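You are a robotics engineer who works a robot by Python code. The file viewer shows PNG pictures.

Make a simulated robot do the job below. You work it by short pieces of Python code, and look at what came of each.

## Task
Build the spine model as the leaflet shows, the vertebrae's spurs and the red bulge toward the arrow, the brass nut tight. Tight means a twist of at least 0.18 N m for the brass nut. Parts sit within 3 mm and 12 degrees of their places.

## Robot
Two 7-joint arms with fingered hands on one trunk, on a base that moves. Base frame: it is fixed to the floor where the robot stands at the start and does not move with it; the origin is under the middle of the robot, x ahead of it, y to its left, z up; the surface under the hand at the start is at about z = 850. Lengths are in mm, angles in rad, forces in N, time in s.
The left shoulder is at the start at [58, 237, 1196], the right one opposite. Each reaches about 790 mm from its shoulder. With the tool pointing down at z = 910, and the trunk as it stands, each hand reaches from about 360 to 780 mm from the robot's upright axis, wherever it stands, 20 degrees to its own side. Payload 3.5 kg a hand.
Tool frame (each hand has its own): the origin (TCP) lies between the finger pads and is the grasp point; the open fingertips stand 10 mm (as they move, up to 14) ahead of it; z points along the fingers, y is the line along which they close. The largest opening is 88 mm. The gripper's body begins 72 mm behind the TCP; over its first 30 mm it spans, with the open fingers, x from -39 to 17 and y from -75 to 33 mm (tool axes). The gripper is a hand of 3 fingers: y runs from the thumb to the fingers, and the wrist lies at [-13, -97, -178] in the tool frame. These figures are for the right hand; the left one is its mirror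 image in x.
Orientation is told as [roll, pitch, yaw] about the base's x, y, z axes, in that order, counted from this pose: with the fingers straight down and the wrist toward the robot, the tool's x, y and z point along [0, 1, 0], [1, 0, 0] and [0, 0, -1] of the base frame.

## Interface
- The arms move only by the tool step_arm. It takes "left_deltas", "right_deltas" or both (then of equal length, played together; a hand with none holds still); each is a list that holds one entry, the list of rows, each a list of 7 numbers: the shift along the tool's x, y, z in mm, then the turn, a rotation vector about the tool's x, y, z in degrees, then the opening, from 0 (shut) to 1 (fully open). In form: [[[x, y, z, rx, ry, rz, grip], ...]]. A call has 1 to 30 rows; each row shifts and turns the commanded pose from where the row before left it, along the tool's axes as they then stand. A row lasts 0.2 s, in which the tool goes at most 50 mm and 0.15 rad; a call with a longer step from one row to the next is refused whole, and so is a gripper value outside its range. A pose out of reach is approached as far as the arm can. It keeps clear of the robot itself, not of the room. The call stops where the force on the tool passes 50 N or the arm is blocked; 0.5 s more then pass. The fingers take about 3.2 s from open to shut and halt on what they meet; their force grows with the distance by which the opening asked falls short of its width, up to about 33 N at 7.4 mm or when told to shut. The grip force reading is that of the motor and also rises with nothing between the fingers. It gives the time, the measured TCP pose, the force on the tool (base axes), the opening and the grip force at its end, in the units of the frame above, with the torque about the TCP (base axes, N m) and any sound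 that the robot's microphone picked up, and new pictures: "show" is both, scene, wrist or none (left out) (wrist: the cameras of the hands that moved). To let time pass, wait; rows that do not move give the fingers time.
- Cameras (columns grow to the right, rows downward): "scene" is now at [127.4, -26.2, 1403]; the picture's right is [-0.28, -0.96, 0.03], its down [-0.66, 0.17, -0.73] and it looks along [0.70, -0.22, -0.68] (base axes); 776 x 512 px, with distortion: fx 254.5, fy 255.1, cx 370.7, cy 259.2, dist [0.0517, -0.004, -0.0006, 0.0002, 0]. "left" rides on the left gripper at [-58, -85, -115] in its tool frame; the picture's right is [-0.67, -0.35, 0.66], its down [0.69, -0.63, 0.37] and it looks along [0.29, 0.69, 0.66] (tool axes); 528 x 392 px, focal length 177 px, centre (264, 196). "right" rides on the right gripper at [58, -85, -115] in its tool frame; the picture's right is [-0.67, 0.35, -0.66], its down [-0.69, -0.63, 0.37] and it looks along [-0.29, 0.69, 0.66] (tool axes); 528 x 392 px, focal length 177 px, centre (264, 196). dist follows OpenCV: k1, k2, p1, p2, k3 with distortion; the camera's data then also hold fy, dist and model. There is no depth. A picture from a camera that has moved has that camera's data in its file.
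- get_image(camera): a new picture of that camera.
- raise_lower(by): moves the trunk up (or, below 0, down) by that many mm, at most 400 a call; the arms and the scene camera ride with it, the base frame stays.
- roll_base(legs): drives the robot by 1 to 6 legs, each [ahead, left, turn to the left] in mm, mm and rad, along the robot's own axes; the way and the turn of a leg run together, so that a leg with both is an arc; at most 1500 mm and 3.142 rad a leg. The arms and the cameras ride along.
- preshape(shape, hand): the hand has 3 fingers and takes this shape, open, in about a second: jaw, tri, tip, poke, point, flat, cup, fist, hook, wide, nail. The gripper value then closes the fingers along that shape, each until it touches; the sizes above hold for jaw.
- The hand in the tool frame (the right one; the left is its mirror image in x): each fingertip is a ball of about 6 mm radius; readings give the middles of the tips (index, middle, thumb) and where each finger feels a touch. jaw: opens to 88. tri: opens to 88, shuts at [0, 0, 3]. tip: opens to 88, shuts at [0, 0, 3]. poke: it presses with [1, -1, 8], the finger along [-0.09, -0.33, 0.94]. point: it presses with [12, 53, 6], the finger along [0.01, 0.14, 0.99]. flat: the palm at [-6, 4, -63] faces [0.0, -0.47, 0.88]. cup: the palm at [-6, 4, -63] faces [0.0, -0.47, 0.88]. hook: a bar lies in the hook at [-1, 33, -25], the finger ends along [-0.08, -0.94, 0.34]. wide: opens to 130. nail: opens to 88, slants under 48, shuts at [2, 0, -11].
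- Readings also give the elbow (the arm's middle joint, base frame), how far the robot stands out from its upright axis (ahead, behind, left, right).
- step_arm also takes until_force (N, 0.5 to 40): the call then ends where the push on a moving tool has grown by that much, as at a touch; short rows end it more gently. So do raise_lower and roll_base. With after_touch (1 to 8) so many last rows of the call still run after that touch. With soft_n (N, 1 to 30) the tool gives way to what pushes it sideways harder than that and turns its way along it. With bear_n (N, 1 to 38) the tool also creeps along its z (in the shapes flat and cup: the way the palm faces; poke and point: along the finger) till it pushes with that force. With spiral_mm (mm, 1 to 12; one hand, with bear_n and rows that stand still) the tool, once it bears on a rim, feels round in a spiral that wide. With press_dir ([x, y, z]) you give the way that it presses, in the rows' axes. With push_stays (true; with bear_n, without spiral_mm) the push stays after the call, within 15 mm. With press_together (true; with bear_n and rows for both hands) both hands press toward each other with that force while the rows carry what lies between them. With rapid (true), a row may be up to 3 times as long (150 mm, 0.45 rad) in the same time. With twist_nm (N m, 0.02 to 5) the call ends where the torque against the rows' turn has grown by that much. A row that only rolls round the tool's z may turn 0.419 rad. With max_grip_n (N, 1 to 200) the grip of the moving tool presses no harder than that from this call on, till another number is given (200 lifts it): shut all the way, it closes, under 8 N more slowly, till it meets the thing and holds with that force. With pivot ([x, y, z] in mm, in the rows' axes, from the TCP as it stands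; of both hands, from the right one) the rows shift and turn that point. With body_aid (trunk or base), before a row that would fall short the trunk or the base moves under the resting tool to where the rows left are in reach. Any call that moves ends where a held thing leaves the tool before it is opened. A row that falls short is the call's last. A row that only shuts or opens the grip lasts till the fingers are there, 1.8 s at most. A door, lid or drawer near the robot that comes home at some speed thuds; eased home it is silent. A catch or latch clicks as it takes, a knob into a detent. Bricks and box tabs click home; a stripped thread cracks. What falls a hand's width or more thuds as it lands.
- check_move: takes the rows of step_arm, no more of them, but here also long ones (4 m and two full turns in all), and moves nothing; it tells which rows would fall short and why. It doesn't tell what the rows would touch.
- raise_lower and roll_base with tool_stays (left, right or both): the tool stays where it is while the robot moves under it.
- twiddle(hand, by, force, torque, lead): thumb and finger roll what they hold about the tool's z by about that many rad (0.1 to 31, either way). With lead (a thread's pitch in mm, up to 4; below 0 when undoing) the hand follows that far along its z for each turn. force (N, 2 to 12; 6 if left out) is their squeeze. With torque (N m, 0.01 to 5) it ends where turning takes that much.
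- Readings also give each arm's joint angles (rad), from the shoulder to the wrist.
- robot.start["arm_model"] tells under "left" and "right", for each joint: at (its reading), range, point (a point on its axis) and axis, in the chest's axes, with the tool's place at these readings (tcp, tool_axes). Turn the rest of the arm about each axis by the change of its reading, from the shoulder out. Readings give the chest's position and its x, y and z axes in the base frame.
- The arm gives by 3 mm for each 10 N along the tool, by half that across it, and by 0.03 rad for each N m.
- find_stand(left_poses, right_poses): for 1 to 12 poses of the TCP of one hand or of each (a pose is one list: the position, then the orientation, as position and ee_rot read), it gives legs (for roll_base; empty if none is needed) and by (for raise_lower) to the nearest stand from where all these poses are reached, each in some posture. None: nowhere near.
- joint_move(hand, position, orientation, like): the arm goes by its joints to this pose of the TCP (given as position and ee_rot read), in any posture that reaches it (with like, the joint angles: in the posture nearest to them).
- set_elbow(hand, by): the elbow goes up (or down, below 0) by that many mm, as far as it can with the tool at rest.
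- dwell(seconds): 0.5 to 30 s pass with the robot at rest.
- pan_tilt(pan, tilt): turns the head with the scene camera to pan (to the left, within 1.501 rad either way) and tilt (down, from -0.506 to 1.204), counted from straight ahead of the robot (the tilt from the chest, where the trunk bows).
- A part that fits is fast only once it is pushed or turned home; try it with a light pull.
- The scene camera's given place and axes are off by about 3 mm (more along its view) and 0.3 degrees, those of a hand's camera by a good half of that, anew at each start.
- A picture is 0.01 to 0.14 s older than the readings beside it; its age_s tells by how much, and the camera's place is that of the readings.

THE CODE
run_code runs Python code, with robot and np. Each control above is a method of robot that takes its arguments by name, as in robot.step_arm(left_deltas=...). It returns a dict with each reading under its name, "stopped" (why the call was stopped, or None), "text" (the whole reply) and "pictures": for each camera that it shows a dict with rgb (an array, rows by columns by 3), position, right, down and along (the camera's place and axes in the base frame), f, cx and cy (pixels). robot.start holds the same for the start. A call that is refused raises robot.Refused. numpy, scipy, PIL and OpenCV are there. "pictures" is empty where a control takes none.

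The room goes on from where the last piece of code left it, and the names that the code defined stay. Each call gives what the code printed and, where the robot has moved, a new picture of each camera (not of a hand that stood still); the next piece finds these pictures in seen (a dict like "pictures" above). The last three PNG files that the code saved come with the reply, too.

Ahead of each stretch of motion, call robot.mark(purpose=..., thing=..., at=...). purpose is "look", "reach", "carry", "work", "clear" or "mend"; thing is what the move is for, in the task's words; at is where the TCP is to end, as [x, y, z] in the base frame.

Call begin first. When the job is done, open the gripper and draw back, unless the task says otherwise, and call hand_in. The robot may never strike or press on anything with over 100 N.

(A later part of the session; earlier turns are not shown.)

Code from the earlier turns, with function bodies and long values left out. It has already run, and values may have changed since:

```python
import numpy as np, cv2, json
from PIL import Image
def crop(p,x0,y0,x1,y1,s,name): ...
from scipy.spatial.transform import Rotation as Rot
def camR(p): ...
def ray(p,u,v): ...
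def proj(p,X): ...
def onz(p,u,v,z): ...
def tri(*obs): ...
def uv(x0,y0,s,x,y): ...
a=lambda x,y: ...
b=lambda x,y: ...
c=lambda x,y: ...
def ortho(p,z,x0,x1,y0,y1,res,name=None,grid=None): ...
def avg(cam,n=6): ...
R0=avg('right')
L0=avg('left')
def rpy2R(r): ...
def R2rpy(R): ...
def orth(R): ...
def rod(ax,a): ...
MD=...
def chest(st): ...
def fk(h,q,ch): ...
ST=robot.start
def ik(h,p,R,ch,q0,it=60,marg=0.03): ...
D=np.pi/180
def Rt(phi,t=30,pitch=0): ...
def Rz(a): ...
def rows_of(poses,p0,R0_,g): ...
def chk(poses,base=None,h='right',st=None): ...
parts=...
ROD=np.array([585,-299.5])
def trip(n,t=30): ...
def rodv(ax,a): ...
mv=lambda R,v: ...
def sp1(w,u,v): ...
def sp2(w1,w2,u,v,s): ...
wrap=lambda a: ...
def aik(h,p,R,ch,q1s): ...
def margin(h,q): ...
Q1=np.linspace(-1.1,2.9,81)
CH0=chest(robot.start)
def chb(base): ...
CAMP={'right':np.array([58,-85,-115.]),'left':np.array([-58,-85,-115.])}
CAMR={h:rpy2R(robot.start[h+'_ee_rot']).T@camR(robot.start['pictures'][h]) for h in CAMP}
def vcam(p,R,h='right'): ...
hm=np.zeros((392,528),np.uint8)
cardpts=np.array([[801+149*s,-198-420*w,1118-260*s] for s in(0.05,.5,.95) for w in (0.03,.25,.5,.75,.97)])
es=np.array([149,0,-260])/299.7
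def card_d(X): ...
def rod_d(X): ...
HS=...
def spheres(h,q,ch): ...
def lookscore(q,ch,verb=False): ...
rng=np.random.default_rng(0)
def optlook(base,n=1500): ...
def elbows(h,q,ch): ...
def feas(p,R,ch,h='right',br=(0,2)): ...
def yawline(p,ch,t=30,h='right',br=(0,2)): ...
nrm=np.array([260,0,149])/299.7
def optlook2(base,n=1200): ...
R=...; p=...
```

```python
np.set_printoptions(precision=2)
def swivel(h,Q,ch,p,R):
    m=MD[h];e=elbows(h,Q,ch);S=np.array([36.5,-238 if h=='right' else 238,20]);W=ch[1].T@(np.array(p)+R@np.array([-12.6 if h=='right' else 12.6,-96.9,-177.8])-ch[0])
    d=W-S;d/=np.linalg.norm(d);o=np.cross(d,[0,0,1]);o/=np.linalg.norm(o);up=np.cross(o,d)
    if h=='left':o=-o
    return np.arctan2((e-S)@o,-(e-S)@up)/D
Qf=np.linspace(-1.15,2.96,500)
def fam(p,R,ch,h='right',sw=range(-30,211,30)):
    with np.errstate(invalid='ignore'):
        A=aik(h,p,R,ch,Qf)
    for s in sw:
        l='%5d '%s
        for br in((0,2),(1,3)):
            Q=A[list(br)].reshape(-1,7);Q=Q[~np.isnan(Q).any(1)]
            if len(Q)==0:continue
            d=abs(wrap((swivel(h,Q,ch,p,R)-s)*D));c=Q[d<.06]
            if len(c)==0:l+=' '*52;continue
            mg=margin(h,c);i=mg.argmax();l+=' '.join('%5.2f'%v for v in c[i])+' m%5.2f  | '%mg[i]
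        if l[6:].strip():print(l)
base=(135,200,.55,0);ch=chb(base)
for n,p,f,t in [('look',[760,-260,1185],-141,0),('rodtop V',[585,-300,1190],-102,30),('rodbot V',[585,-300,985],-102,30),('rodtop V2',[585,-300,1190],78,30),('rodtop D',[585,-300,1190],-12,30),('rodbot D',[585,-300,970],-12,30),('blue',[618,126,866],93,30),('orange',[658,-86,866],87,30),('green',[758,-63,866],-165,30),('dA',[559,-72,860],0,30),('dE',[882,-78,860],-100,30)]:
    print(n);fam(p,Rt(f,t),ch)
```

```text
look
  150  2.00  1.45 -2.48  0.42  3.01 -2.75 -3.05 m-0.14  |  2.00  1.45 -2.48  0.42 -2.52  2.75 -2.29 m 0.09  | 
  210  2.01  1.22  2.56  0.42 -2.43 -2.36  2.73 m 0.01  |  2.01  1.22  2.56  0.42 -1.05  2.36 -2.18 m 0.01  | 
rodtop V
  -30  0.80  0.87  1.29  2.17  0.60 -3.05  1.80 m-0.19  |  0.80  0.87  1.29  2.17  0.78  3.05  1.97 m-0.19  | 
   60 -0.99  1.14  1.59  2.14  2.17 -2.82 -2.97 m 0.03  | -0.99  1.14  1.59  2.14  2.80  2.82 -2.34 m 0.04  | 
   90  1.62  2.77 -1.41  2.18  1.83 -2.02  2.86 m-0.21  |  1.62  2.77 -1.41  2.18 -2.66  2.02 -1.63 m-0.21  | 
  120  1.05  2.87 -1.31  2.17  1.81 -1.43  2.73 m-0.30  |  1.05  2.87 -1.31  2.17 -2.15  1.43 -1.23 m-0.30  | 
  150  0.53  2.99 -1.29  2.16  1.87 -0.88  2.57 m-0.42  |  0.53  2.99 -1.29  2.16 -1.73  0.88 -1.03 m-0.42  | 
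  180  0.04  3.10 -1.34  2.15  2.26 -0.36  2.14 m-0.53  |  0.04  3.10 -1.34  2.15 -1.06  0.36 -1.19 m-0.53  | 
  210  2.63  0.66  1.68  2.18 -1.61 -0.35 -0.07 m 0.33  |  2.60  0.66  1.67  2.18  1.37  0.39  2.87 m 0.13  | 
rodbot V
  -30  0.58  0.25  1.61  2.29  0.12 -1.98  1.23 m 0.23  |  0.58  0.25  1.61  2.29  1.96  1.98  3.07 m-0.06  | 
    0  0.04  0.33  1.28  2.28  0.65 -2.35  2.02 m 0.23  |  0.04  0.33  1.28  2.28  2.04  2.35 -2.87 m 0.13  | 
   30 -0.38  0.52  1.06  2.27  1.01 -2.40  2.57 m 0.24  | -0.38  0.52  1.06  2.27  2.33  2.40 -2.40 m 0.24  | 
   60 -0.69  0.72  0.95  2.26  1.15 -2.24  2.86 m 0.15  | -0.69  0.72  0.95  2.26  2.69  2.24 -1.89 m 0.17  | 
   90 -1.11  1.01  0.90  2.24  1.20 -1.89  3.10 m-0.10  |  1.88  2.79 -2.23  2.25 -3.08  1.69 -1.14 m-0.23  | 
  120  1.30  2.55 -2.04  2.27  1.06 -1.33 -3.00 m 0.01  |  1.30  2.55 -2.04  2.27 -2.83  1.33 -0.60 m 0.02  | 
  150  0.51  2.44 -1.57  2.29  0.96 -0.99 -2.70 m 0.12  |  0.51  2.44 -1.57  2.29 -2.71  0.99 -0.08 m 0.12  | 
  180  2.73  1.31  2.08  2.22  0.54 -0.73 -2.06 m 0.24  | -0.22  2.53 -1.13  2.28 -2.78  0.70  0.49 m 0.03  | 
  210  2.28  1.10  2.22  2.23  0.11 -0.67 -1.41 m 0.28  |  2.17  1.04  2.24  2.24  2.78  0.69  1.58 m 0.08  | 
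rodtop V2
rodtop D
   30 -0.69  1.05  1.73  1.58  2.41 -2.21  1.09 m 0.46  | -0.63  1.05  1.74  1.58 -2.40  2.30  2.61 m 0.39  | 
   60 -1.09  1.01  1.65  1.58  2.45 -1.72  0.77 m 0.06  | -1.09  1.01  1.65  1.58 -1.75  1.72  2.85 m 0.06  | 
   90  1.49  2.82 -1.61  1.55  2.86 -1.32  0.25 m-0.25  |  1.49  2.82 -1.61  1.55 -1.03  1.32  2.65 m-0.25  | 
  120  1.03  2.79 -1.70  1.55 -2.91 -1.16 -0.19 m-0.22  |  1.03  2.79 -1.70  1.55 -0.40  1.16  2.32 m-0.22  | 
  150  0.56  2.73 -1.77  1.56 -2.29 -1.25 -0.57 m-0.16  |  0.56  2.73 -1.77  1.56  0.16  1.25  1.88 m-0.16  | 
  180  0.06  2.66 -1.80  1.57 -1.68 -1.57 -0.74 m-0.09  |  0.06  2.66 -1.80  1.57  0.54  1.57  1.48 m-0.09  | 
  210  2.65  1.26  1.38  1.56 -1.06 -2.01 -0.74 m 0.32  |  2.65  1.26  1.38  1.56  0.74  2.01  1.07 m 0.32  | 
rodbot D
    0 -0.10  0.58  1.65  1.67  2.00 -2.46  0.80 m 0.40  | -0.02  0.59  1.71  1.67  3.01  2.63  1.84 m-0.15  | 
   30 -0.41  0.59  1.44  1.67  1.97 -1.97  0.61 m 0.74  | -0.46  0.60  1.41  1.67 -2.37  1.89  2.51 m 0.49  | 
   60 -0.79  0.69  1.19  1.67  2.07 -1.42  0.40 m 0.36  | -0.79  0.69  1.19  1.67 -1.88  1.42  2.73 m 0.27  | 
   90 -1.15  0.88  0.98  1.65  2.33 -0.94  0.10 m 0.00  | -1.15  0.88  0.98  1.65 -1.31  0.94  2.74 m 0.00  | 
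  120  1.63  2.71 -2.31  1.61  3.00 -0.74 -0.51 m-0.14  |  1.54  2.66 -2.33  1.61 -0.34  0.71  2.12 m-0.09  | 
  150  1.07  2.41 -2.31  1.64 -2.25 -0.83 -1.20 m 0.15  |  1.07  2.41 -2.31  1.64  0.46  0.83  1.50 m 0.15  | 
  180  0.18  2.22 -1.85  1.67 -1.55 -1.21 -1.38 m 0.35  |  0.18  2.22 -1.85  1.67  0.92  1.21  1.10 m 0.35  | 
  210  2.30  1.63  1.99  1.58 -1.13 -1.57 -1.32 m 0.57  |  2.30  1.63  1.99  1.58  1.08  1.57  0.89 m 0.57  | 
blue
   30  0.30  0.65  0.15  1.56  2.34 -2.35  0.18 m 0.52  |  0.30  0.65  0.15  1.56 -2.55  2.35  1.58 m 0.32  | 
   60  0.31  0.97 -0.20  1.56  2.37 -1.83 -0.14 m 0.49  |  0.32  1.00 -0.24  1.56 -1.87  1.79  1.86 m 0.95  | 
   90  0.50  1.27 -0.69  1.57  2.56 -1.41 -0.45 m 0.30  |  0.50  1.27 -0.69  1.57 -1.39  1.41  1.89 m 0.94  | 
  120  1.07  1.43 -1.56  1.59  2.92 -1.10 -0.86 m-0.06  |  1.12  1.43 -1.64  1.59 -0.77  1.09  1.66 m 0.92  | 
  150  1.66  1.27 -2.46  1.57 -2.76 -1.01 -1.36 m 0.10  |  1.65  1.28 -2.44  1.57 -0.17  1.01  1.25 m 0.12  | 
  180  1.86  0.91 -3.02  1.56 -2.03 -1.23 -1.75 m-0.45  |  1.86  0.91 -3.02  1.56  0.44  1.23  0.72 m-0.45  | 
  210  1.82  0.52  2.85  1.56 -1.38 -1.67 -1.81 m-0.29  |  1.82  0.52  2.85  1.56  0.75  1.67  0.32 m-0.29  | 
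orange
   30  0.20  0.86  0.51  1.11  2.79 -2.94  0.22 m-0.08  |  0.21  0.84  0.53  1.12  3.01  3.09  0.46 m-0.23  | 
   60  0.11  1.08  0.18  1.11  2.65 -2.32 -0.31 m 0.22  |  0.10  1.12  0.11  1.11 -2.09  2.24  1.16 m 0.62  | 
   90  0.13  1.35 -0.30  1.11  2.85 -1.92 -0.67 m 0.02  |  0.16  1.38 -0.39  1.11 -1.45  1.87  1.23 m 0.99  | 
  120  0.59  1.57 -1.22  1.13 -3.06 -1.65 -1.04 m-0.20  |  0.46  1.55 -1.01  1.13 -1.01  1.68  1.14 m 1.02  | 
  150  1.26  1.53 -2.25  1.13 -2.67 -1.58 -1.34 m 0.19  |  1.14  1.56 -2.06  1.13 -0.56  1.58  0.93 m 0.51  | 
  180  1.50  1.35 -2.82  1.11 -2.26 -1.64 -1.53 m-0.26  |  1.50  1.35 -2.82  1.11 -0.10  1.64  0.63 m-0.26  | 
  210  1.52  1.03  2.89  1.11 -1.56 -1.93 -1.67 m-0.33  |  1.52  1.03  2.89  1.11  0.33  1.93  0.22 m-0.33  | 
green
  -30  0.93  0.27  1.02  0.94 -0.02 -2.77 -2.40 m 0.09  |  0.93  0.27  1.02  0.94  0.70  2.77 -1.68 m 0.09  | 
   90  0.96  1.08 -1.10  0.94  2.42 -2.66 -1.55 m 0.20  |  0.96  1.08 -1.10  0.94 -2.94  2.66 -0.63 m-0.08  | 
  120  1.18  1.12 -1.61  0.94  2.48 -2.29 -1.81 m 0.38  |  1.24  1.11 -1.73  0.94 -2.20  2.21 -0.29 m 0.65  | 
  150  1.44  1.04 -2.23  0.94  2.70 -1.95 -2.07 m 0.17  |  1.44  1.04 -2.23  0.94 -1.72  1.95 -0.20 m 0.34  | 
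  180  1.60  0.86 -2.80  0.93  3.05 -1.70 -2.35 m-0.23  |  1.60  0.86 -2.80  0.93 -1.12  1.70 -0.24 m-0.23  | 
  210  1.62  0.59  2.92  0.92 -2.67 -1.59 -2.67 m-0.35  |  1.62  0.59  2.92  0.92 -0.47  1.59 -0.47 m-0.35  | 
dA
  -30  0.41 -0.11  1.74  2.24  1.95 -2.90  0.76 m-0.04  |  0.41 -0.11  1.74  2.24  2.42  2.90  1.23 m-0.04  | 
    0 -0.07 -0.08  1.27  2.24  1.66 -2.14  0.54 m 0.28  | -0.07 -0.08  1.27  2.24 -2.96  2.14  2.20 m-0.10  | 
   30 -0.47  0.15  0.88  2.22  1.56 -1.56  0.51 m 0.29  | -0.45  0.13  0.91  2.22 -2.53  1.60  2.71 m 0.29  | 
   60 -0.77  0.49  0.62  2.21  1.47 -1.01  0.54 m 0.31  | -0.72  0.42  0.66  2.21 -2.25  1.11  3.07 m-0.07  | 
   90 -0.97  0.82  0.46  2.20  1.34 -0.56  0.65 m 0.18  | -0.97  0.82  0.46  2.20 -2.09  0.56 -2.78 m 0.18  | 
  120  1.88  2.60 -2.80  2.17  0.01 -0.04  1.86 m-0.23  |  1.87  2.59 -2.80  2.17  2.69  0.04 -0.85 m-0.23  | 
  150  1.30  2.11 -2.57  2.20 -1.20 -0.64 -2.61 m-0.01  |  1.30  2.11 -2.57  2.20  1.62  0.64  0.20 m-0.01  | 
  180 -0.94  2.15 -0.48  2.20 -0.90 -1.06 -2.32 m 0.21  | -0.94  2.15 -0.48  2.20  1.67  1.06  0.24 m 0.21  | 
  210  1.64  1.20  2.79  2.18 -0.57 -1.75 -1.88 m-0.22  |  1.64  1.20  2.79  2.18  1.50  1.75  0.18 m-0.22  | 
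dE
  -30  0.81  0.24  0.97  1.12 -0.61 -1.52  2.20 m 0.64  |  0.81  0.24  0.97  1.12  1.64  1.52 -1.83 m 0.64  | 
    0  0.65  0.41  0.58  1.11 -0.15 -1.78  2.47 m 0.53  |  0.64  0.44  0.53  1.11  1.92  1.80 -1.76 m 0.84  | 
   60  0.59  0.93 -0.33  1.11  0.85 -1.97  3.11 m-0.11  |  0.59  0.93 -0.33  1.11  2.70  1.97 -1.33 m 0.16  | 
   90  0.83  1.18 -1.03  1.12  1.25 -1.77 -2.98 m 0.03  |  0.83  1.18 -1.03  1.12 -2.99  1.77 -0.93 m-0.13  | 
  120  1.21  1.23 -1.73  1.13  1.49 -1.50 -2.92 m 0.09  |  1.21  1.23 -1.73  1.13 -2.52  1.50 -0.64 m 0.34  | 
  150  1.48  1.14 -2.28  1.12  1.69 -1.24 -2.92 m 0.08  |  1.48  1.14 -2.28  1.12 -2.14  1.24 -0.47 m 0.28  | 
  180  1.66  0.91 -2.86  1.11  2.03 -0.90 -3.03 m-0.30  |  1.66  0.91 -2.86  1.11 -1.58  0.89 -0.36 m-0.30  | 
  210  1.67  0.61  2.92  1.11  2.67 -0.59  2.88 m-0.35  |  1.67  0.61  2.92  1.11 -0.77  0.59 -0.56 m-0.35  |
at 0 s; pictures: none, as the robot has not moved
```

```python
def ls2(q,ch):
    p,R,_,_=fk('right',q,ch);s=swivel('right',q[None],ch,p,R)[0]
    c=p+R@CAMP['right']
    return lookscore(q,ch)-max(0,0-s,s-130)/20-(5 if (c-[801,0,1118])@nrm<0 else 0)
def optlook3(base,n=1200):
    ch=chb(base);r=MD['right']['rng'];lo=r[:,0]+.12;hi=r[:,1]-.12;lo[3]=.45;hi[5]=-.3;res=[];c=[]
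    for i in range(400):
        p=rng.uniform([720,-500,1120],[980,-100,1300]);R=rpy2R([rng.uniform(-.9,.9),rng.uniform(-.9,.9),rng.uniform(-3.1,3.1)])
        m,q=feas(p,R,ch)
        if m>0:q=np.clip(q,lo,hi);c.append((ls2(q,ch),q))
    c.sort(key=lambda x:-x[0])
    for s,q in [x for x in c if x[1][6]>0][:2]+[x for x in c if x[1][6]<0][:1]:
        for i in range(n):
            q2=np.clip(q+rng.normal(0,1,7)*rng.choice([.02,.08,.2])*[.3,.3,1,.3,1,1,1],lo,hi);s2=ls2(q2,ch)
            if s2>s:s,q=s2,q2
        res.append((s,q))
    return res
for base in [(135,200,.55,0),(135,0,.55,0),(190,50,0,0)]:
    res=optlook3(base);print(base)
    for s,q in res:
        print(round(s,2),q);lookscore(q,chb(base),True);p,R,_,_=fk('right',q,chb(base));print(chk([(p,R)],base)[:150])
```

```text
(135, 200, 0.55, 0)
-2.06 [-0.28  2.06  0.19  1.43  1.18 -1.38  2.32]
[ 895.37 -196.72 1212.77] [ 0.39 -0.56 -1.08] cam [ 837.89  -68.38 1276.33] clear 93.05414528298951 
 [[0.78 0.37 0.19 0.11 0.08]
 [0.34 0.21 0.13 0.09 0.07]
 [0.18 0.13 0.09 0.07 0.05]] [275.85 392.08 339.34 262.37 131.53 390.34 263.97 286.32] 0
every row is in reach
-1.81 [ 0.44  1.56  0.27  1.17  1.08 -1.5   0.7 ]
[ 896.09 -254.65 1217.57] [-0.38 -0.36 -0.2 ] cam [ 807.33 -138.75 1267.59] clear 70.36772125041338 
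 [[1.44 0.66 0.29 0.16 0.11]
 [0.4  0.26 0.17 0.11 0.08]
 [0.18 0.14 0.1  0.07 0.06]] [  8.68 393.25 277.05 375.51   2.58 250.94 193.34 313.45] 0
every row is in reach
-1.85 [ 1.16  0.86  0.42  0.92 -0.17 -1.63 -1.18]
[ 942.   -178.56 1233.73] [-1.66  0.85  0.16] cam [ 818.61  -87.88 1252.89] clear 140.01829115305 
 [[1.45 0.59 0.29 0.17 0.12]
 [0.4  0.27 0.17 0.11 0.09]
 [0.17 0.14 0.1  0.08 0.06]] [ 35.82   2.21  -2.12 197.75 210.58   0.17 113.34 123.48] 0
every row is in reach
(135, 0, 0.55, 0)
-1.43 [ 1.87  1.23 -1.46  0.45  1.61 -1.96  1.26]
[ 907.3  -309.79 1246.77] [-0.3  -0.04 -0.69] cam [ 896.04 -184.03 1335.5 ] clear 107.21659399690282 
 [[1.23 0.77 0.43 0.25 0.17]
 [0.52 0.37 0.25 0.17 0.13]
 [0.27 0.21 0.16 0.12 0.09]] [  0.11 390.78 279.04 278.15  17.65 222.39 214.9  230.42] 0
every row is in reach
-1.6 [ 0.56  1.5   0.34  1.2   1.52 -1.63  1.07]
[ 893.95 -335.71 1231.23] [ 0.35 -0.21 -0.33] cam [ 795.13 -286.2  1338.92] clear 49.11577672235339 
 [[0.81 0.79 0.56 0.34 0.24]
 [0.26 0.25 0.21 0.17 0.13]
 [0.13 0.12 0.11 0.09 0.08]] [  3.26 390.39 396.54 388.86 121.68 300.05 290.01 322.43] 0
every row is in reach
-1.31 [ 1.52  1.41 -1.13  0.83  2.1  -2.74 -2.59]
[ 868.44 -349.65 1177.37] [ 0.46  0.11 -2.26] cam [ 913.14 -296.14 1315.04] clear 46.616448210206585 
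 [[0.88 0.71 0.51 0.35 0.26]
 [0.47 0.39 0.31 0.24 0.19]
 [0.28 0.24 0.2  0.17 0.14]] [339.08 391.28 244.62 122.66 196.23 386.06 184.53 194.23] 0
right hand would fall short: row 1 (row 1: joint 3, 7 at its end (1 is at the shoulder); short by 114.0 mm and 0.89 rad; another posture of the arm re
(190, 50, 0, 0)
-1.69 [ 1.88  0.78 -1.31  0.76  2.73 -2.26  2.66]
[ 790.   -117.76 1196.95] [ 0.01  0.83 -1.38] cam [ 850.78 -134.03 1337.86] clear 45.2917138414742 
 [[0.46 0.4  0.34 0.29 0.25]
 [0.24 0.23 0.2  0.18 0.16]
 [0.15 0.14 0.13 0.12 0.11]] [295.7  153.13 522.19   0.29 234.03 107.11 366.13  20.91] 0
every row is in reach
-1.63 [ 1.78  0.99 -1.53  0.83  2.23 -1.53  2.39]
[ 878.36 -267.18 1141.02] [ 0.48  0.66 -1.43] cam [ 877.8  -278.5  1294.92] clear 44.995397978950706 
 [[0.74 0.78 0.58 0.43 0.33]
 [0.29 0.29 0.26 0.22 0.18]
 [0.15 0.15 0.14 0.13 0.11]] [282.69 314.92 459.44  29.52 224.66 227.01 313.87  99.5 ] 1
every row is in reach
-1.17 [ 1.87  0.81 -1.61  0.45  2.74 -2.74 -2.87]
[ 780.21 -342.58 1165.31] [ 0.01  0.23 -2.3 ] cam [ 859.59 -338.56 1297.58] clear 45.00993004411815 
 [[0.8  0.75 0.63 0.5  0.4 ]
 [0.46 0.43 0.38 0.32 0.28]
 [0.29 0.27 0.25 0.22 0.2 ]] [205.41 386.51 199.07  35.81  73.28 336.54  99.39 110.77] 0
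right hand would fall short: row 1 (row 1: joint 5, 7 at its end (1 is at the shoulder); short by 9.0 mm and 0.14 rad; another posture of the arm reac
at 0 s; pictures: scene
```

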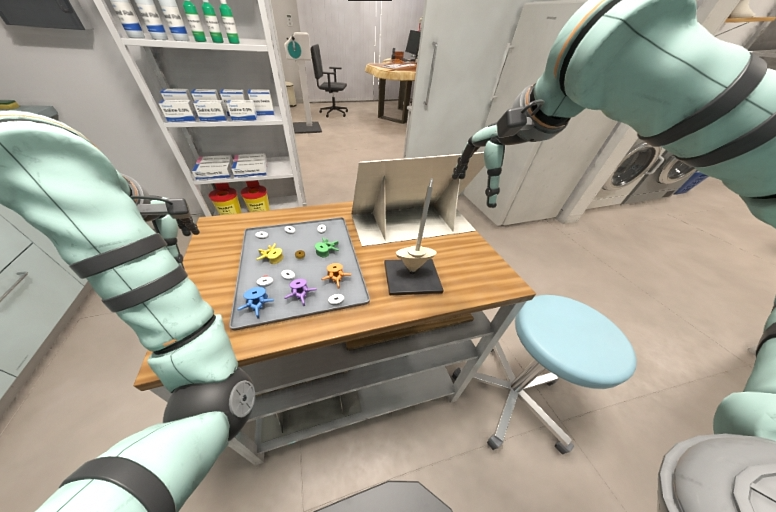

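```python
def posescore(p,R,verb=False):
    p=np.array(p,float);c=vcam(p,R);X=p+HS[:,:3]@R.T;cl=min((card_d(X)-HS[:,3]).min(),(rod_d(X)-HS[:,3]).min())
    z=(cardpts-c['position'])@c['along']
    if z.min()<20:return -10
    u=proj(c,cardpts);J=np.stack([proj(c,cardpts+es)-u,proj(c,cardpts+[0,1,0])-u],2);sv=np.linalg.svd(J,compute_uv=False)[:,1]
    out=np.maximum(0,np.maximum(-u,u-[527,391])).sum(1);ui=np.clip(u,0,[527,391]).astype(int);occ=hm[ui[:,1],ui[:,0]]
    if verb:print(p,R2rpy(R),'cam',c['position'],'clear',cl,'\n',sv.reshape(3,5),u[[0,4,10,14]].ravel(),occ.sum())
    return np.log(sv).mean()-out.sum()/200-occ.sum()*.2-max(0,50-cl)/20
import time
for base in [(185,100,0,0),(185,0,0,0),(160,130,0.3,0),(135,200,.55,0)]:
    t0=time.time();ch=chb(base);x=np.array([740,-230,1210,0,0.1,-1.0]);s=-20;n=0
    def ok(x):
        p=x[:3];p0=Rz(base[2])@ST['right_position']+[base[0],base[1],0]
        mid=(p+p0)/2;mid[2]=max(mid[2],1220)
        return chk([(mid,rpy2R((x[3:]+[0,0,base[2]])/2)),(p,rpy2R(x[3:]))],base).startswith('every')
    while time.time()-t0<25:
        y=x+rng.normal(0,1,6)*[30,30,20,.12,.12,.2]*rng.choice([.3,1]);s2=posescore(y[:3],rpy2R(y[3:]))
        if s2>s and feas(y[:3],rpy2R(y[3:]),ch)[0]>0.05:
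            n+=1
            if ok(y):x,s=y,s2
    print(base,n,s);posescore(x[:3],rpy2R(x[3:]),True)
```

```text
(185, 100, 0, 0) 45 -0.9214236074965361
[ 747.83 -343.11 1167.61] [-0.12  0.26 -2.24] cam [ 837.18 -344.28 1293.43] clear 51.72312414354991 
 [[0.85 0.8  0.68 0.54 0.44]
 [0.49 0.45 0.4  0.35 0.3 ]
 [0.31 0.29 0.27 0.24 0.21]] [138.21 394.03 195.8    1.93   8.85 315.55  76.86  69.05] 0
(185, 0, 0, 0) 54 -1.0150529468334308
[ 765.5  -364.1  1180.01] [-0.17  0.32 -1.94] cam [ 854.46 -347.37 1304.99] clear 52.222743424073144 
 [[0.86 0.75 0.61 0.46 0.35]
 [0.48 0.42 0.36 0.3  0.25]
 [0.3  0.27 0.24 0.21 0.18]] [ 96.62 382.45 260.78  56.07   3.82 264.74 147.33  74.15] 0
(160, 130, 0.3, 0) 67 -0.862671096072727
[ 754.54 -343.37 1170.3 ] [-0.19  0.25 -2.19] cam [ 851.47 -342.53 1290.37] clear 52.33182514361313 
 [[0.93 0.85 0.72 0.57 0.46]
 [0.56 0.51 0.45 0.38 0.33]
 [0.37 0.34 0.31 0.27 0.24]] [129.99 385.68 216.02   5.07 -12.69 301.27  83.71  53.36] 0
(135, 200, 0.55, 0) 51 -0.942529694148904
[ 777.08 -228.54 1179.63] [-0.16  0.09 -2.18] cam [ 881.67 -210.48 1291.65] clear 52.26212388276498 
 [[0.84 0.67 0.51 0.39 0.31]
 [0.57 0.48 0.39 0.31 0.26]
 [0.41 0.36 0.3  0.25 0.22]] [179.88 249.72 218.45   0.26   9.79 246.3   97.48  43.36] 0
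at 0 s; pictures: scene
```

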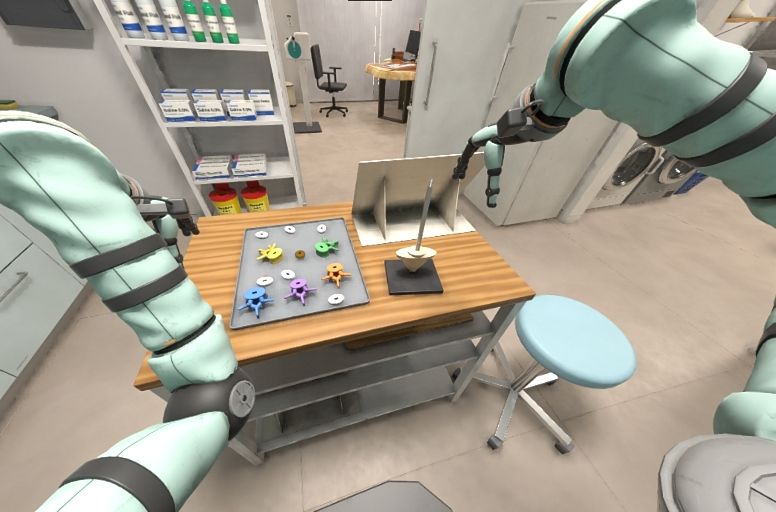

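```python
import re
def trip(n,t=30,f=None,f2=None):
    x,y,ff,ff2=parts[n];f=ff if f is None else f;f2=ff2 if f2 is None else f2
    f0=-12 if not n.startswith(('d','nut')) else -102
    m=[(x+585)/2,(y-300)/2,1150]
    return [([585,-300,1200],Rt(f0,t)),(m,Rt((f+f0)/2,t)),([x,y,950],Rt(f,t)),([x,y,860],Rt(f,t)),([x,y,950],Rt(f,t)),(m,Rt((f+f2)/2,t)),([585,-300,1200],Rt(f2,t)),([585,-300,970],Rt(f2,t))]
def short(s):
    if s.startswith('every'):return 'ok'
    s=s.split('short: ')[1];return re.sub(r' \(1 is at the shoulder\)','',s.split('rad')[0])
for base in [(185,250,0,0),(185,170,0,0),(165,220,.25,0),(165,300,.25,0),(165,220,.25,50),(135,200,.55,0)]:
    print(base)
    for n in parts: print(' ',n,short(chk(trip(n),base)))
```

```text
(185, 250, 0, 0)
  blue row 8 (row 8: joint 1, 7 at its end; short by 150.0 mm and 0.017 
  purple row 8 (row 8: joint 1, 7 at its end; short by 150.0 mm and 0.017 
  orange row 3, 8 (row 3: joint 5 at its end; short by 123.0 mm and 0.471 
  yellow ok
  green row 3, 4, 5, 6, 7, 8 (row 3: joint 2, 7 at its end; short by 236.0 mm and 1.274 
  dA ok
  dR ok
  dB row 8 (row 8: joint 3, 5 at its end; short by 20.0 mm and 0.0 
  dC row 8 (row 8: joint 3, 5 at its end; short by 21.0 mm and 0.0 
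  dD row 3, 4, 5, 6 (row 3: joint 1, 2 at its end; short by 247.0 mm and 0.244 
  dE row 2, 3, 4, 5, 6 (row 2: joint 2, 7 at its end; short by 13.0 mm and 0.0 
  nut ok
(185, 170, 0, 0)
  blue row 8 (row 8: joint 2, 7 at its end; short by 208.0 mm and 0.017 
  purple row 7, 8 (row 7: joint 7 at its end; short by 28.0 mm and 0.279 
  orange row 7, 8 (row 7: joint 7 at its end; short by 20.0 mm and 0.262 
  yellow ok
  green row 2, 3, 4, 5, 6, 7, 8 (row 2: joint 2, 7 at its end; short by 12.0 mm and 0.105 
  dA row 1, 2, 3, 4, 5 (row 1: joint 7 at its end; short by 31.0 mm and 0.332 
  dR row 1, 2 (row 1: joint 7 at its end; short by 31.0 mm and 0.332 
  dB row 1, 2, 3, 4, 5, 6 (row 1: joint 7 at its end; short by 31.0 mm and 0.332 
  dC row 1, 2 (row 1: joint 7 at its end; short by 31.0 mm and 0.332 
  dD row 1, 2, 3 (row 1: joint 7 at its end; short by 31.0 mm and 0.332 
  dE row 1, 2, 3, 4, 5, 6 (row 1: joint 7 at its end; short by 31.0 mm and 0.332 
  nut row 1, 2 (row 1: joint 7 at its end; short by 31.0 mm and 0.332 
(165, 220, 0.25, 0)
  blue row 7, 8 (row 7: joint 1, 7 at its end; short by 11.0 mm and 0.105 
  purple row 7, 8 (row 7: joint 1, 7 at its end; short by 7.0 mm and 0.087 
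  orange row 3, 7, 8 (row 3: joint 5 at its end; short by 142.0 mm and 0.559 
  yellow ok
  green row 3, 4, 5, 6, 7, 8 (row 3: joint 2, 7 at its end; short by 244.0 mm and 1.309 
  dA row 2, 3, 4, 5, 6, 7, 8 (row 2: joint 2 at its end; short by 46.0 mm and 0.332 
  dR ok
  dB row 3, 4, 5 (row 3: joint 2, 7 at its end; short by 225.0 mm and 0.401 
  dC ok
  dD row 3, 4, 5, 6 (row 3: joint 1, 2, 7 at its end; short by 141.0 mm and 0.14 
  dE row 2, 3, 4, 5, 6 (row 2: joint 2, 7 at its end; short by 37.0 mm and 0.017 
  nut ok
(165, 300, 0.25, 0)
  blue ok
  purple row 2, 3, 4, 5, 6, 7, 8 (row 2: joint 1, 5 at its end; short by 15.0 mm and 0.105 
  orange row 2, 3, 4, 5, 6, 7 (row 2: joint 1, 5 at its end; short by 19.0 mm and 0.157 
  yellow ok
  green row 3, 4, 5, 6, 7 (row 3: joint 2, 7 at its end; short by 213.0 mm and 1.134 
  dA ok
  dR ok
  dB ok
  dC ok
  dD ok
  dE row 2, 3, 4, 5, 6 (row 2: joint 7 at its end; short by 21.0 mm and 0.0 
  nut ok
(165, 220, 0.25, 50)
  blue row 7, 8 (row 7: joint 1, 7 at its end; short by 11.0 mm and 0.105 
  purple row 7, 8 (row 7: joint 1, 7 at its end; short by 7.0 mm and 0.087 
  orange row 7, 8 (row 7: joint 1, 7 at its end; short by 5.0 mm and 0.087 
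  yellow ok
  green row 2, 3, 4, 5, 6, 7, 8 (row 2: joint 7 at its end; short by 12.0 mm and 0.105 
  dA row 2, 3, 4, 5, 6 (row 2: joint 2 at its end; short by 60.0 mm and 0.436 
  dR row 3, 4, 5 (row 3: joint 1, 7 at its end; short by 60.0 mm and 0.175 
  dB row 2, 3, 4, 5, 6 (row 2: joint 2, 7 at its end; short by 66.0 mm and 0.175 
  dC row 3, 4, 5, 6 (row 3: joint 1, 2 at its end; short by 168.0 mm and 0.297 
  dD row 2, 3, 4, 5, 6 (row 2: joint 2, 7 at its end; short by 117.0 mm and 0.157 
  dE row 2, 3, 4, 5, 6 (row 2: joint 2, 7 at its end; short by 134.0 mm and 0.035 
  nut ok
(135, 200, 0.55, 0)
  blue row 7, 8 (row 7: joint 1, 7 at its end; short by 10.0 mm and 0.105 
  purple row 7, 8 (row 7: joint 1, 7 at its end; short by 8.0 mm and 0.105 
  orange row 2, 3, 7, 8 (row 2: joint 5 at its end; short by 6.0 mm and 0.052 
  yellow ok
  green row 2, 3, 4, 5, 6, 7, 8 (row 2: joint 1, 7 at its end; short by 12.0 mm and 0.105 
  dA row 1 (row 1: joint 1, 7 at its end; short by 48.0 mm and 0.227 
  dR row 1, 2, 3, 4, 5 (row 1: joint 1, 7 at its end; short by 48.0 mm and 0.227 
  dB row 1, 2, 3 (row 1: joint 1, 7 at its end; short by 48.0 mm and 0.227 
  dC row 1, 2, 3, 4, 5 (row 1: joint 1, 7 at its end; short by 48.0 mm and 0.227 
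  dD row 1, 2, 3, 4 (row 1: joint 1, 7 at its end; short by 48.0 mm and 0.227 
  dE row 1, 2, 3, 4, 5, 6 (row 1: joint 1, 7 at its end; short by 48.0 mm and 0.227 
  nut row 1 (row 1: joint 1, 7 at its end; short by 48.0 mm and 0.227
at 0 s; pictures: scene
```

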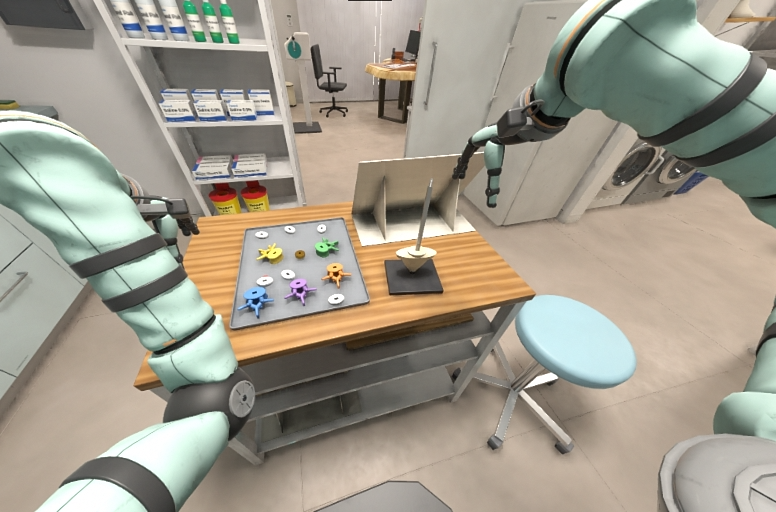

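```python
for base in [(165,280,.25,0),(150,280,.4,0)]:
    t0=time.time();ch=chb(base);x=np.array([700,-200,1210,0,0.1,-1.0]);s=-20;n=0
    while time.time()-t0<35:
        y=x+rng.normal(0,1,6)*[30,30,20,.12,.12,.2]*rng.choice([.15,.3,1]);s2=posescore(y[:3],rpy2R(y[3:]))
        if s2>s and feas(y[:3],rpy2R(y[3:]),ch)[0]>0.05:
            n+=1
            if ok(y):x,s=y,s2
    print(base,n,s);posescore(x[:3],rpy2R(x[3:]),True);fam(x[:3],rpy2R(x[3:]),ch,sw=range(-180,180,30))
```

```text
(165, 280, 0.25, 0) 96 -0.902781555162531
[ 741.21 -249.23 1179.32] [ 0.08  0.02 -2.49] cam [ 835.62 -237.9  1300.86] clear 50.67818231032943 
 [[0.89 0.73 0.57 0.44 0.36]
 [0.56 0.48 0.4  0.33 0.28]
 [0.39 0.34 0.3  0.25 0.22]] [161.72 316.68  95.82   6.02   6.72 366.01   0.96 113.15] 0
  -90  1.76  0.94  1.61  0.23 -1.13 -2.52  2.75 m 0.19  |  1.76  0.94  1.61  0.23  0.02  2.52 -2.39 m 0.19  | 
(150, 280, 0.4, 0) 73 -0.9322848558300693
[ 752.28 -228.38 1183.49] [ 0.03  0.   -2.41] cam [ 852.01 -212.88 1300.23] clear 51.694227873678415 
 [[0.86 0.7  0.53 0.41 0.33]
 [0.58 0.49 0.4  0.33 0.27]
 [0.41 0.36 0.31 0.26 0.22]] [161.6  280.03 127.71   2.2   -4.26 329.46  20.95  89.55] 0
  -90  1.72  1.09  1.55  0.22 -1.08 -2.54  2.66 m 0.19  |  1.72  1.09  1.55  0.22  0.02  2.54 -2.52 m 0.19  |
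at 0 s; pictures: scene
```

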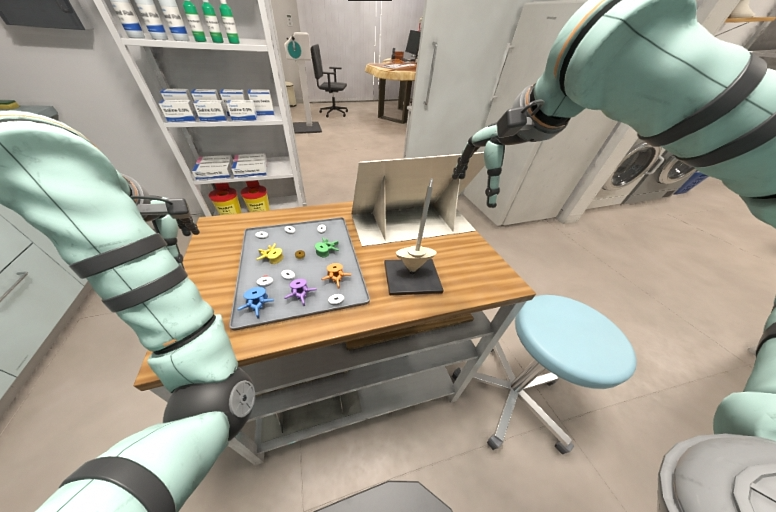

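```python
ims=[ortho(p,0,-400,1000,-600,1200,3,None,200) for p in (L0,R0)]
Image.fromarray(np.hstack(ims)).save('a.png')
```

```text
at 0 s; pictures: a.png
```

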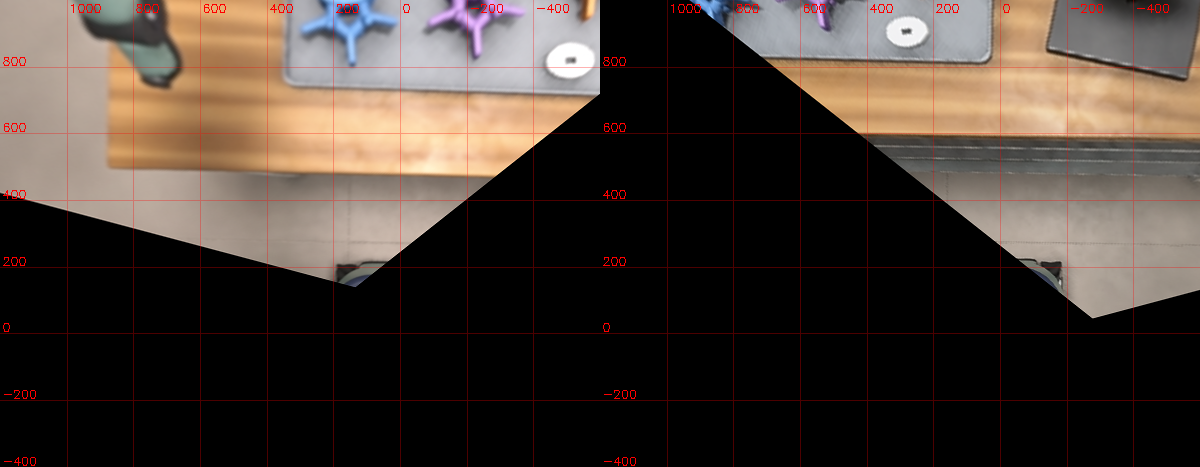

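```python
robot.mark(purpose='look',thing='floor to the left, on the way to the leaflet',at=ST['right_position'])
ST=robot.pan_tilt(pan=1.0,tilt=0.9)
print(ST['text'])
```

```text
time_s: 1.9
left_position: [535.2, 167.0, 1106.0]
left_ee_rot: [0.003, 0.0, 0.002]
left_ft_force: [0.4, -0.2, 0.3]
left_ft_torque: [0.01, -0.01, -0.02]
left_grip_width: 87.9
left_grip_force: 0.0
left_shape: jaw
left_fingertips: [[-4.4, 49.7, 2.1], [9.0, 49.4, 2.4], [0.6, -49.6, 0.8]]
left_joint angles: [1.138, -0.272, 0.452, 1.885, 0.703, -2.768, 0.915]
left_elbow: [294.5, 115.2, 1046.5]
right_position: [465.6, -309.5, 1196.3]
right_ee_rot: [0.003, 0.002, 0.001]
right_ft_force: [0.2, -0.7, -1.3]
right_ft_torque: [-0.03, 0.01, 0.03]
right_grip_width: 87.6
right_grip_force: 0.2
right_shape: jaw
right_fingertips: [[5.1, 49.6, 2.0], [-8.2, 50.9, 3.2], [0.0, -49.8, 1.1]]
right_joint angles: [1.257, 1.538, -0.565, 2.005, 2.051, -1.847, 1.388]
right_elbow: [178.2, -506.8, 1258.1]
trunk travel left (down, up): [-265.0, 190.0]
robot x, y, heading: [-0.1, 1.4, -0.001]
stands out: [599.0, 230.0, 318.0, 576.0]
chest position: [2.5, -1.1, 1188.4]
chest axes: [[0.9951, 0.0001, -0.0991], [0.0, 1.0, 0.0013], [0.0991, -0.0013, 0.9951]]
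head pan, tilt: [0.998, 0.901]
at 2 s; pictures: scene
```

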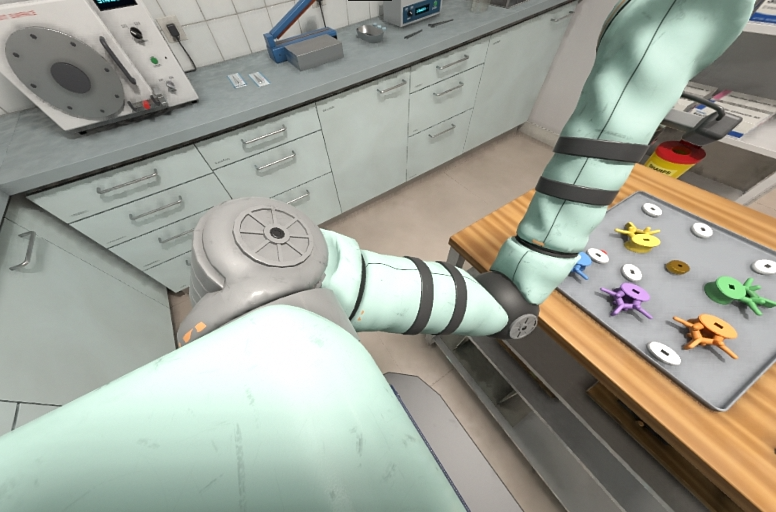

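```python
S1=avg('scene')
for q in [(178,292),(345,217),(440,170)]:print(onz(S1,*q,0))
print(onz(S1,18,193,880),onz(S1,165,290,100),onz(S1,0,400,700),onz(S1,70,402,700),onz(S1,0,235,880))
```

```text
[-625.98 1476.43    0.  ]
[ 576.82 1404.36    0.  ]
[1500.49 1381.62    0.  ]
[-547.93 1296.55  880.  ] [-638.15 1436.96  100.  ] [-684.55  693.48  700.  ] [-537.62  583.6   700.  ] [-564.68 1085.06  880.  ]
at 2 s; pictures: none, as the robot has not moved
```

```python
def show(r,h='right'):
    print('stopped:',r['stopped'],'t',r.get('time_s'))
    for k in r:
        if k in('text','pictures','stopped','time_s','chest axes','stands out','head pan, tilt','trunk travel left (down, up)'):continue
        if k.startswith('left' if h=='right' else 'right'):continue
        print(' ',k,r[k])
th=.25;d=Rz(-th/2)@np.array([162,279,0])/np.sinc(th/2/np.pi)
robot.mark(purpose='look',thing='leaflet',at=[float(v) for v in Rz(th)@ST['right_position']+[162,280,0]])
ST=robot.roll_base(legs=[[float(d[0]),float(d[1]),th]]);show(ST)
ST=robot.pan_tilt(pan=-0.85,tilt=0.68)
S2=avg('scene');R2=avg('right');L2=avg('left')
```

```text
stopped: None t 4.6
  right_position [687.4, 90.4, 1196.8]
  right_ee_rot [0.002, 0.002, 0.249]
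  right_ft_force [-0.7, -1.6, -0.2]
  right_ft_torque [0.03, 0.02, 0.03]
  right_grip_width 87.6
  right_grip_force 0.1
  right_shape jaw
  right_fingertips [[5.1, 49.6, 2.0], [-8.2, 50.9, 3.2], [0.0, -49.8, 1.1]]
  right_joint angles [1.255, 1.539, -0.564, 2.005, 2.051, -1.845, 1.384]
  right_elbow [462.0, -168.9, 1262.0]
  robot x, y, heading [160.2, 278.8, 0.253]
  chest position [163.2, 277.1, 1189.9]
at 7 s; pictures: scene, right, left
```

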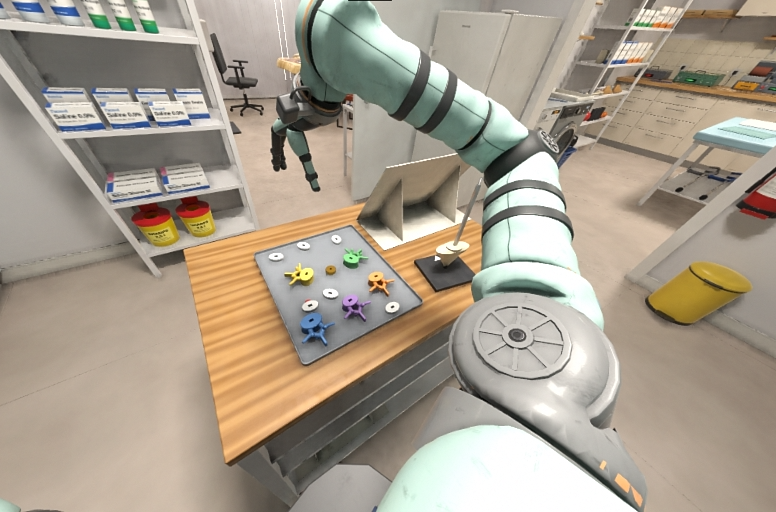

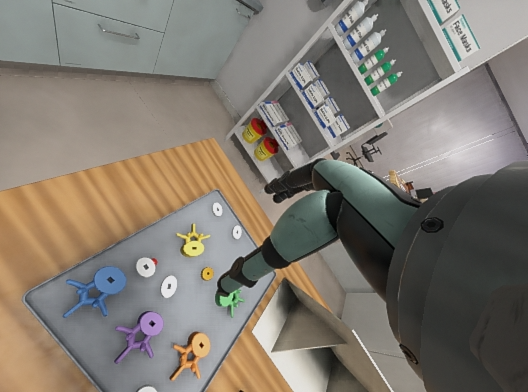

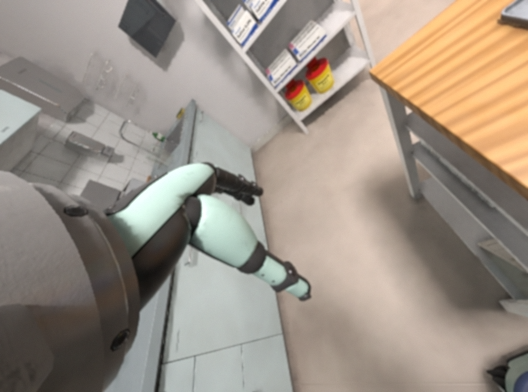

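```python
crop(S2,400,165,500,295,8,'a.png');crop(R2,50,190,270,392,5,'b.png')
ortho(S2,863,480,740,-430,-180,0.3,'c.png',50)
```

```text
at 7 s; pictures: a.png, b.png, c.png
```

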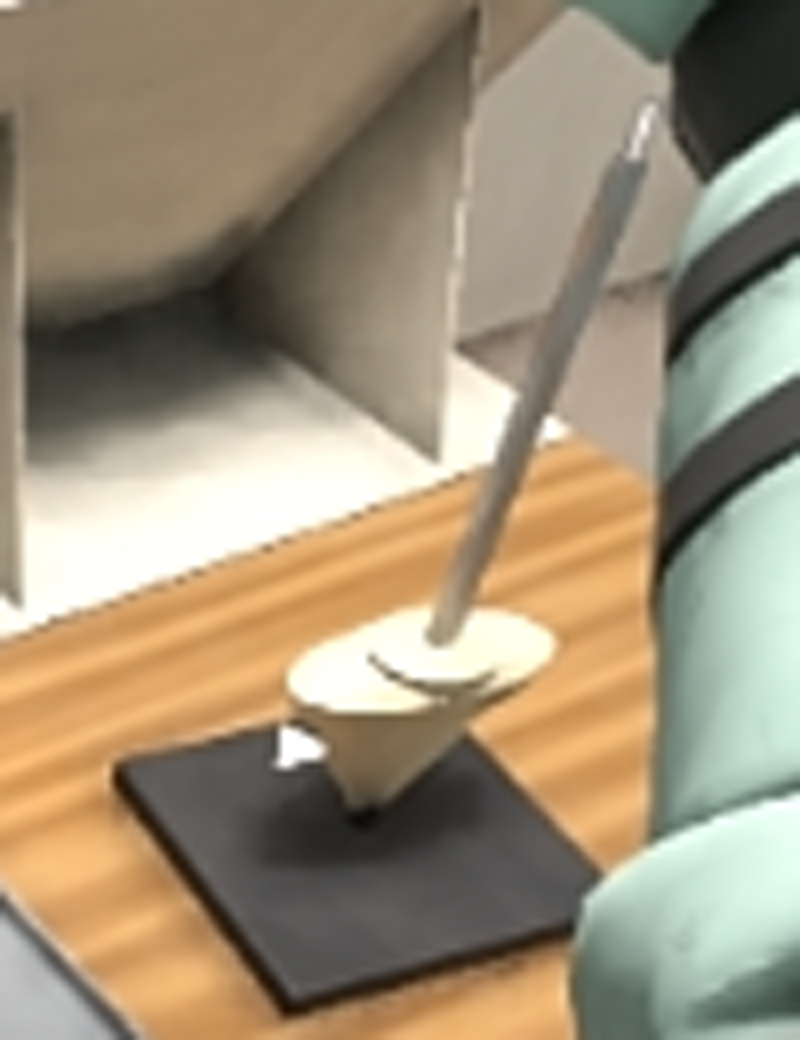

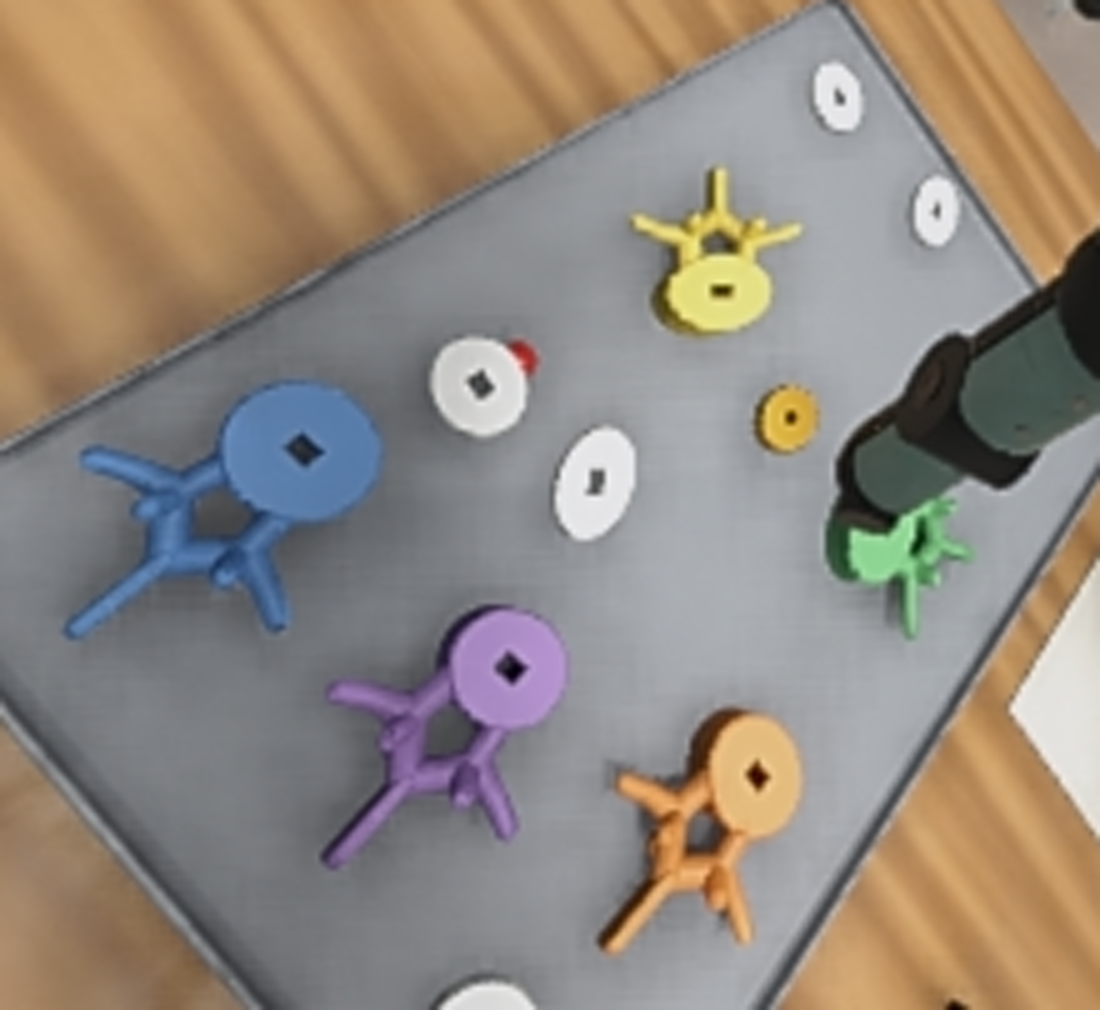

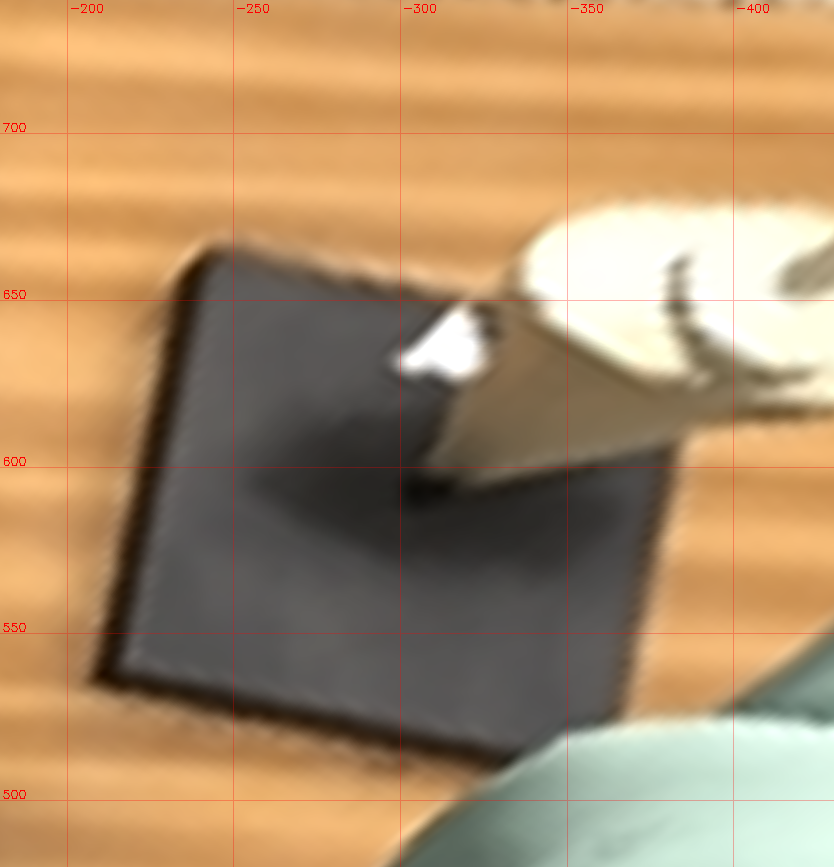

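```python
def cur(h='right'):
    return np.r_[ST[h+'_position'],np.array(ST[h+'_ee_rot'])/D]
PR=lambda w:(np.array(w[:3],float),rpy2R(np.array(w[3:6])*D))
def dense(W,blend=0.5):
    W=[np.array(w,float) for w in W];out=[W[0]]
    def line(a,b):
        for s in np.linspace(0,1,30)[1:]:out.append(a+(b-a)*s)
    for i in range(1,len(W)-1):
        b=blend[i-1] if hasattr(blend,'__len__') else blend
        A=W[i]+(W[i-1]-W[i])*b;B=W[i]+(W[i+1]-W[i])*b;line(out[-1],A)
        for s in np.linspace(0,1,40)[1:]:out.append((1-s)**2*A+2*s*(1-s)*W[i]+s*s*B)
    line(out[-1],W[-1]);return np.array(out)
def path(W,v=40,w=7.5,blend=.5,start=None,h='right',nmin=2):
    s0=cur(h) if start is None else np.array(start,float)
    X=dense([s0]+list(W),blend);Rs=Rot.from_euler('xyz',X[:,3:6]*D)
    dl=np.linalg.norm(np.diff(X[:,:3],axis=0),axis=1);da=(Rs[:-1].inv()*Rs[1:]).magnitude()/D
    s=np.r_[0,np.cumsum(np.maximum(dl/v,da/w)+1e-9)]
    n=nmin
    while True:
        k=np.arange(n);sp=np.minimum(1,np.minimum(k+1,n-k)/3)
        if sp.sum()>=s[-1]:break
        n+=1
    ss=np.cumsum(sp)/sp.sum()*s[-1]
    return np.stack([np.interp(ss,s,X[:,j]) for j in range(6)],1)
def chkp(X,h='right'):
    X=np.array(X)
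    if len(X)>30:X=X[np.round(np.linspace(0,len(X)-1,30)).astype(int)]
    return chk([PR(x) for x in X],None,h,ST)
LOG=[];GR={'right':1.0,'left':1.0}
def run(X,g=None,h='right',verb=True,check=True,**kw):
    global ST
    if check:
        c=chkp(X,h)
        if not c.startswith('every'):print('NOT RUN:',c);return None
    g=GR[h] if g is None else g
    rows=rows_of([PR(x) for x in X],*PR(cur(h)),g)
    for i in range(0,len(rows),30):
        ST=robot.step_arm(**{h+'_deltas':[rows[i:i+30]]},**kw);LOG.append(ST);GR[h]=rows[i:i+30][-1][6]
        if ST['stopped']:break
    if verb:show(ST,h)
    return ST
X=path([[700,-60,1215,0,0,-60],[738,-247,1183,4,1,-141]])
print(len(X),chkp(X))
cb=lambda x,y:(S2,*uv(400,165,8,x,y))
print('tip',tri(b(551,232),cb(652,100)),'foot',tri(b(465,662),cb(440,640)))
print('card top',tri(b(114,132),(S2,385.5,168)))
```

```text
23 every row is in reach
tip (array([ 585.79, -300.98, 1159.61]), [0.0, 0.0]) foot (array([ 585.8 , -301.44,  959.33]), [0.8, 0.8])
card top (array([ 803.78, -196.1 , 1116.28]), [1.3, 1.3])
at 7 s; pictures: scene
```

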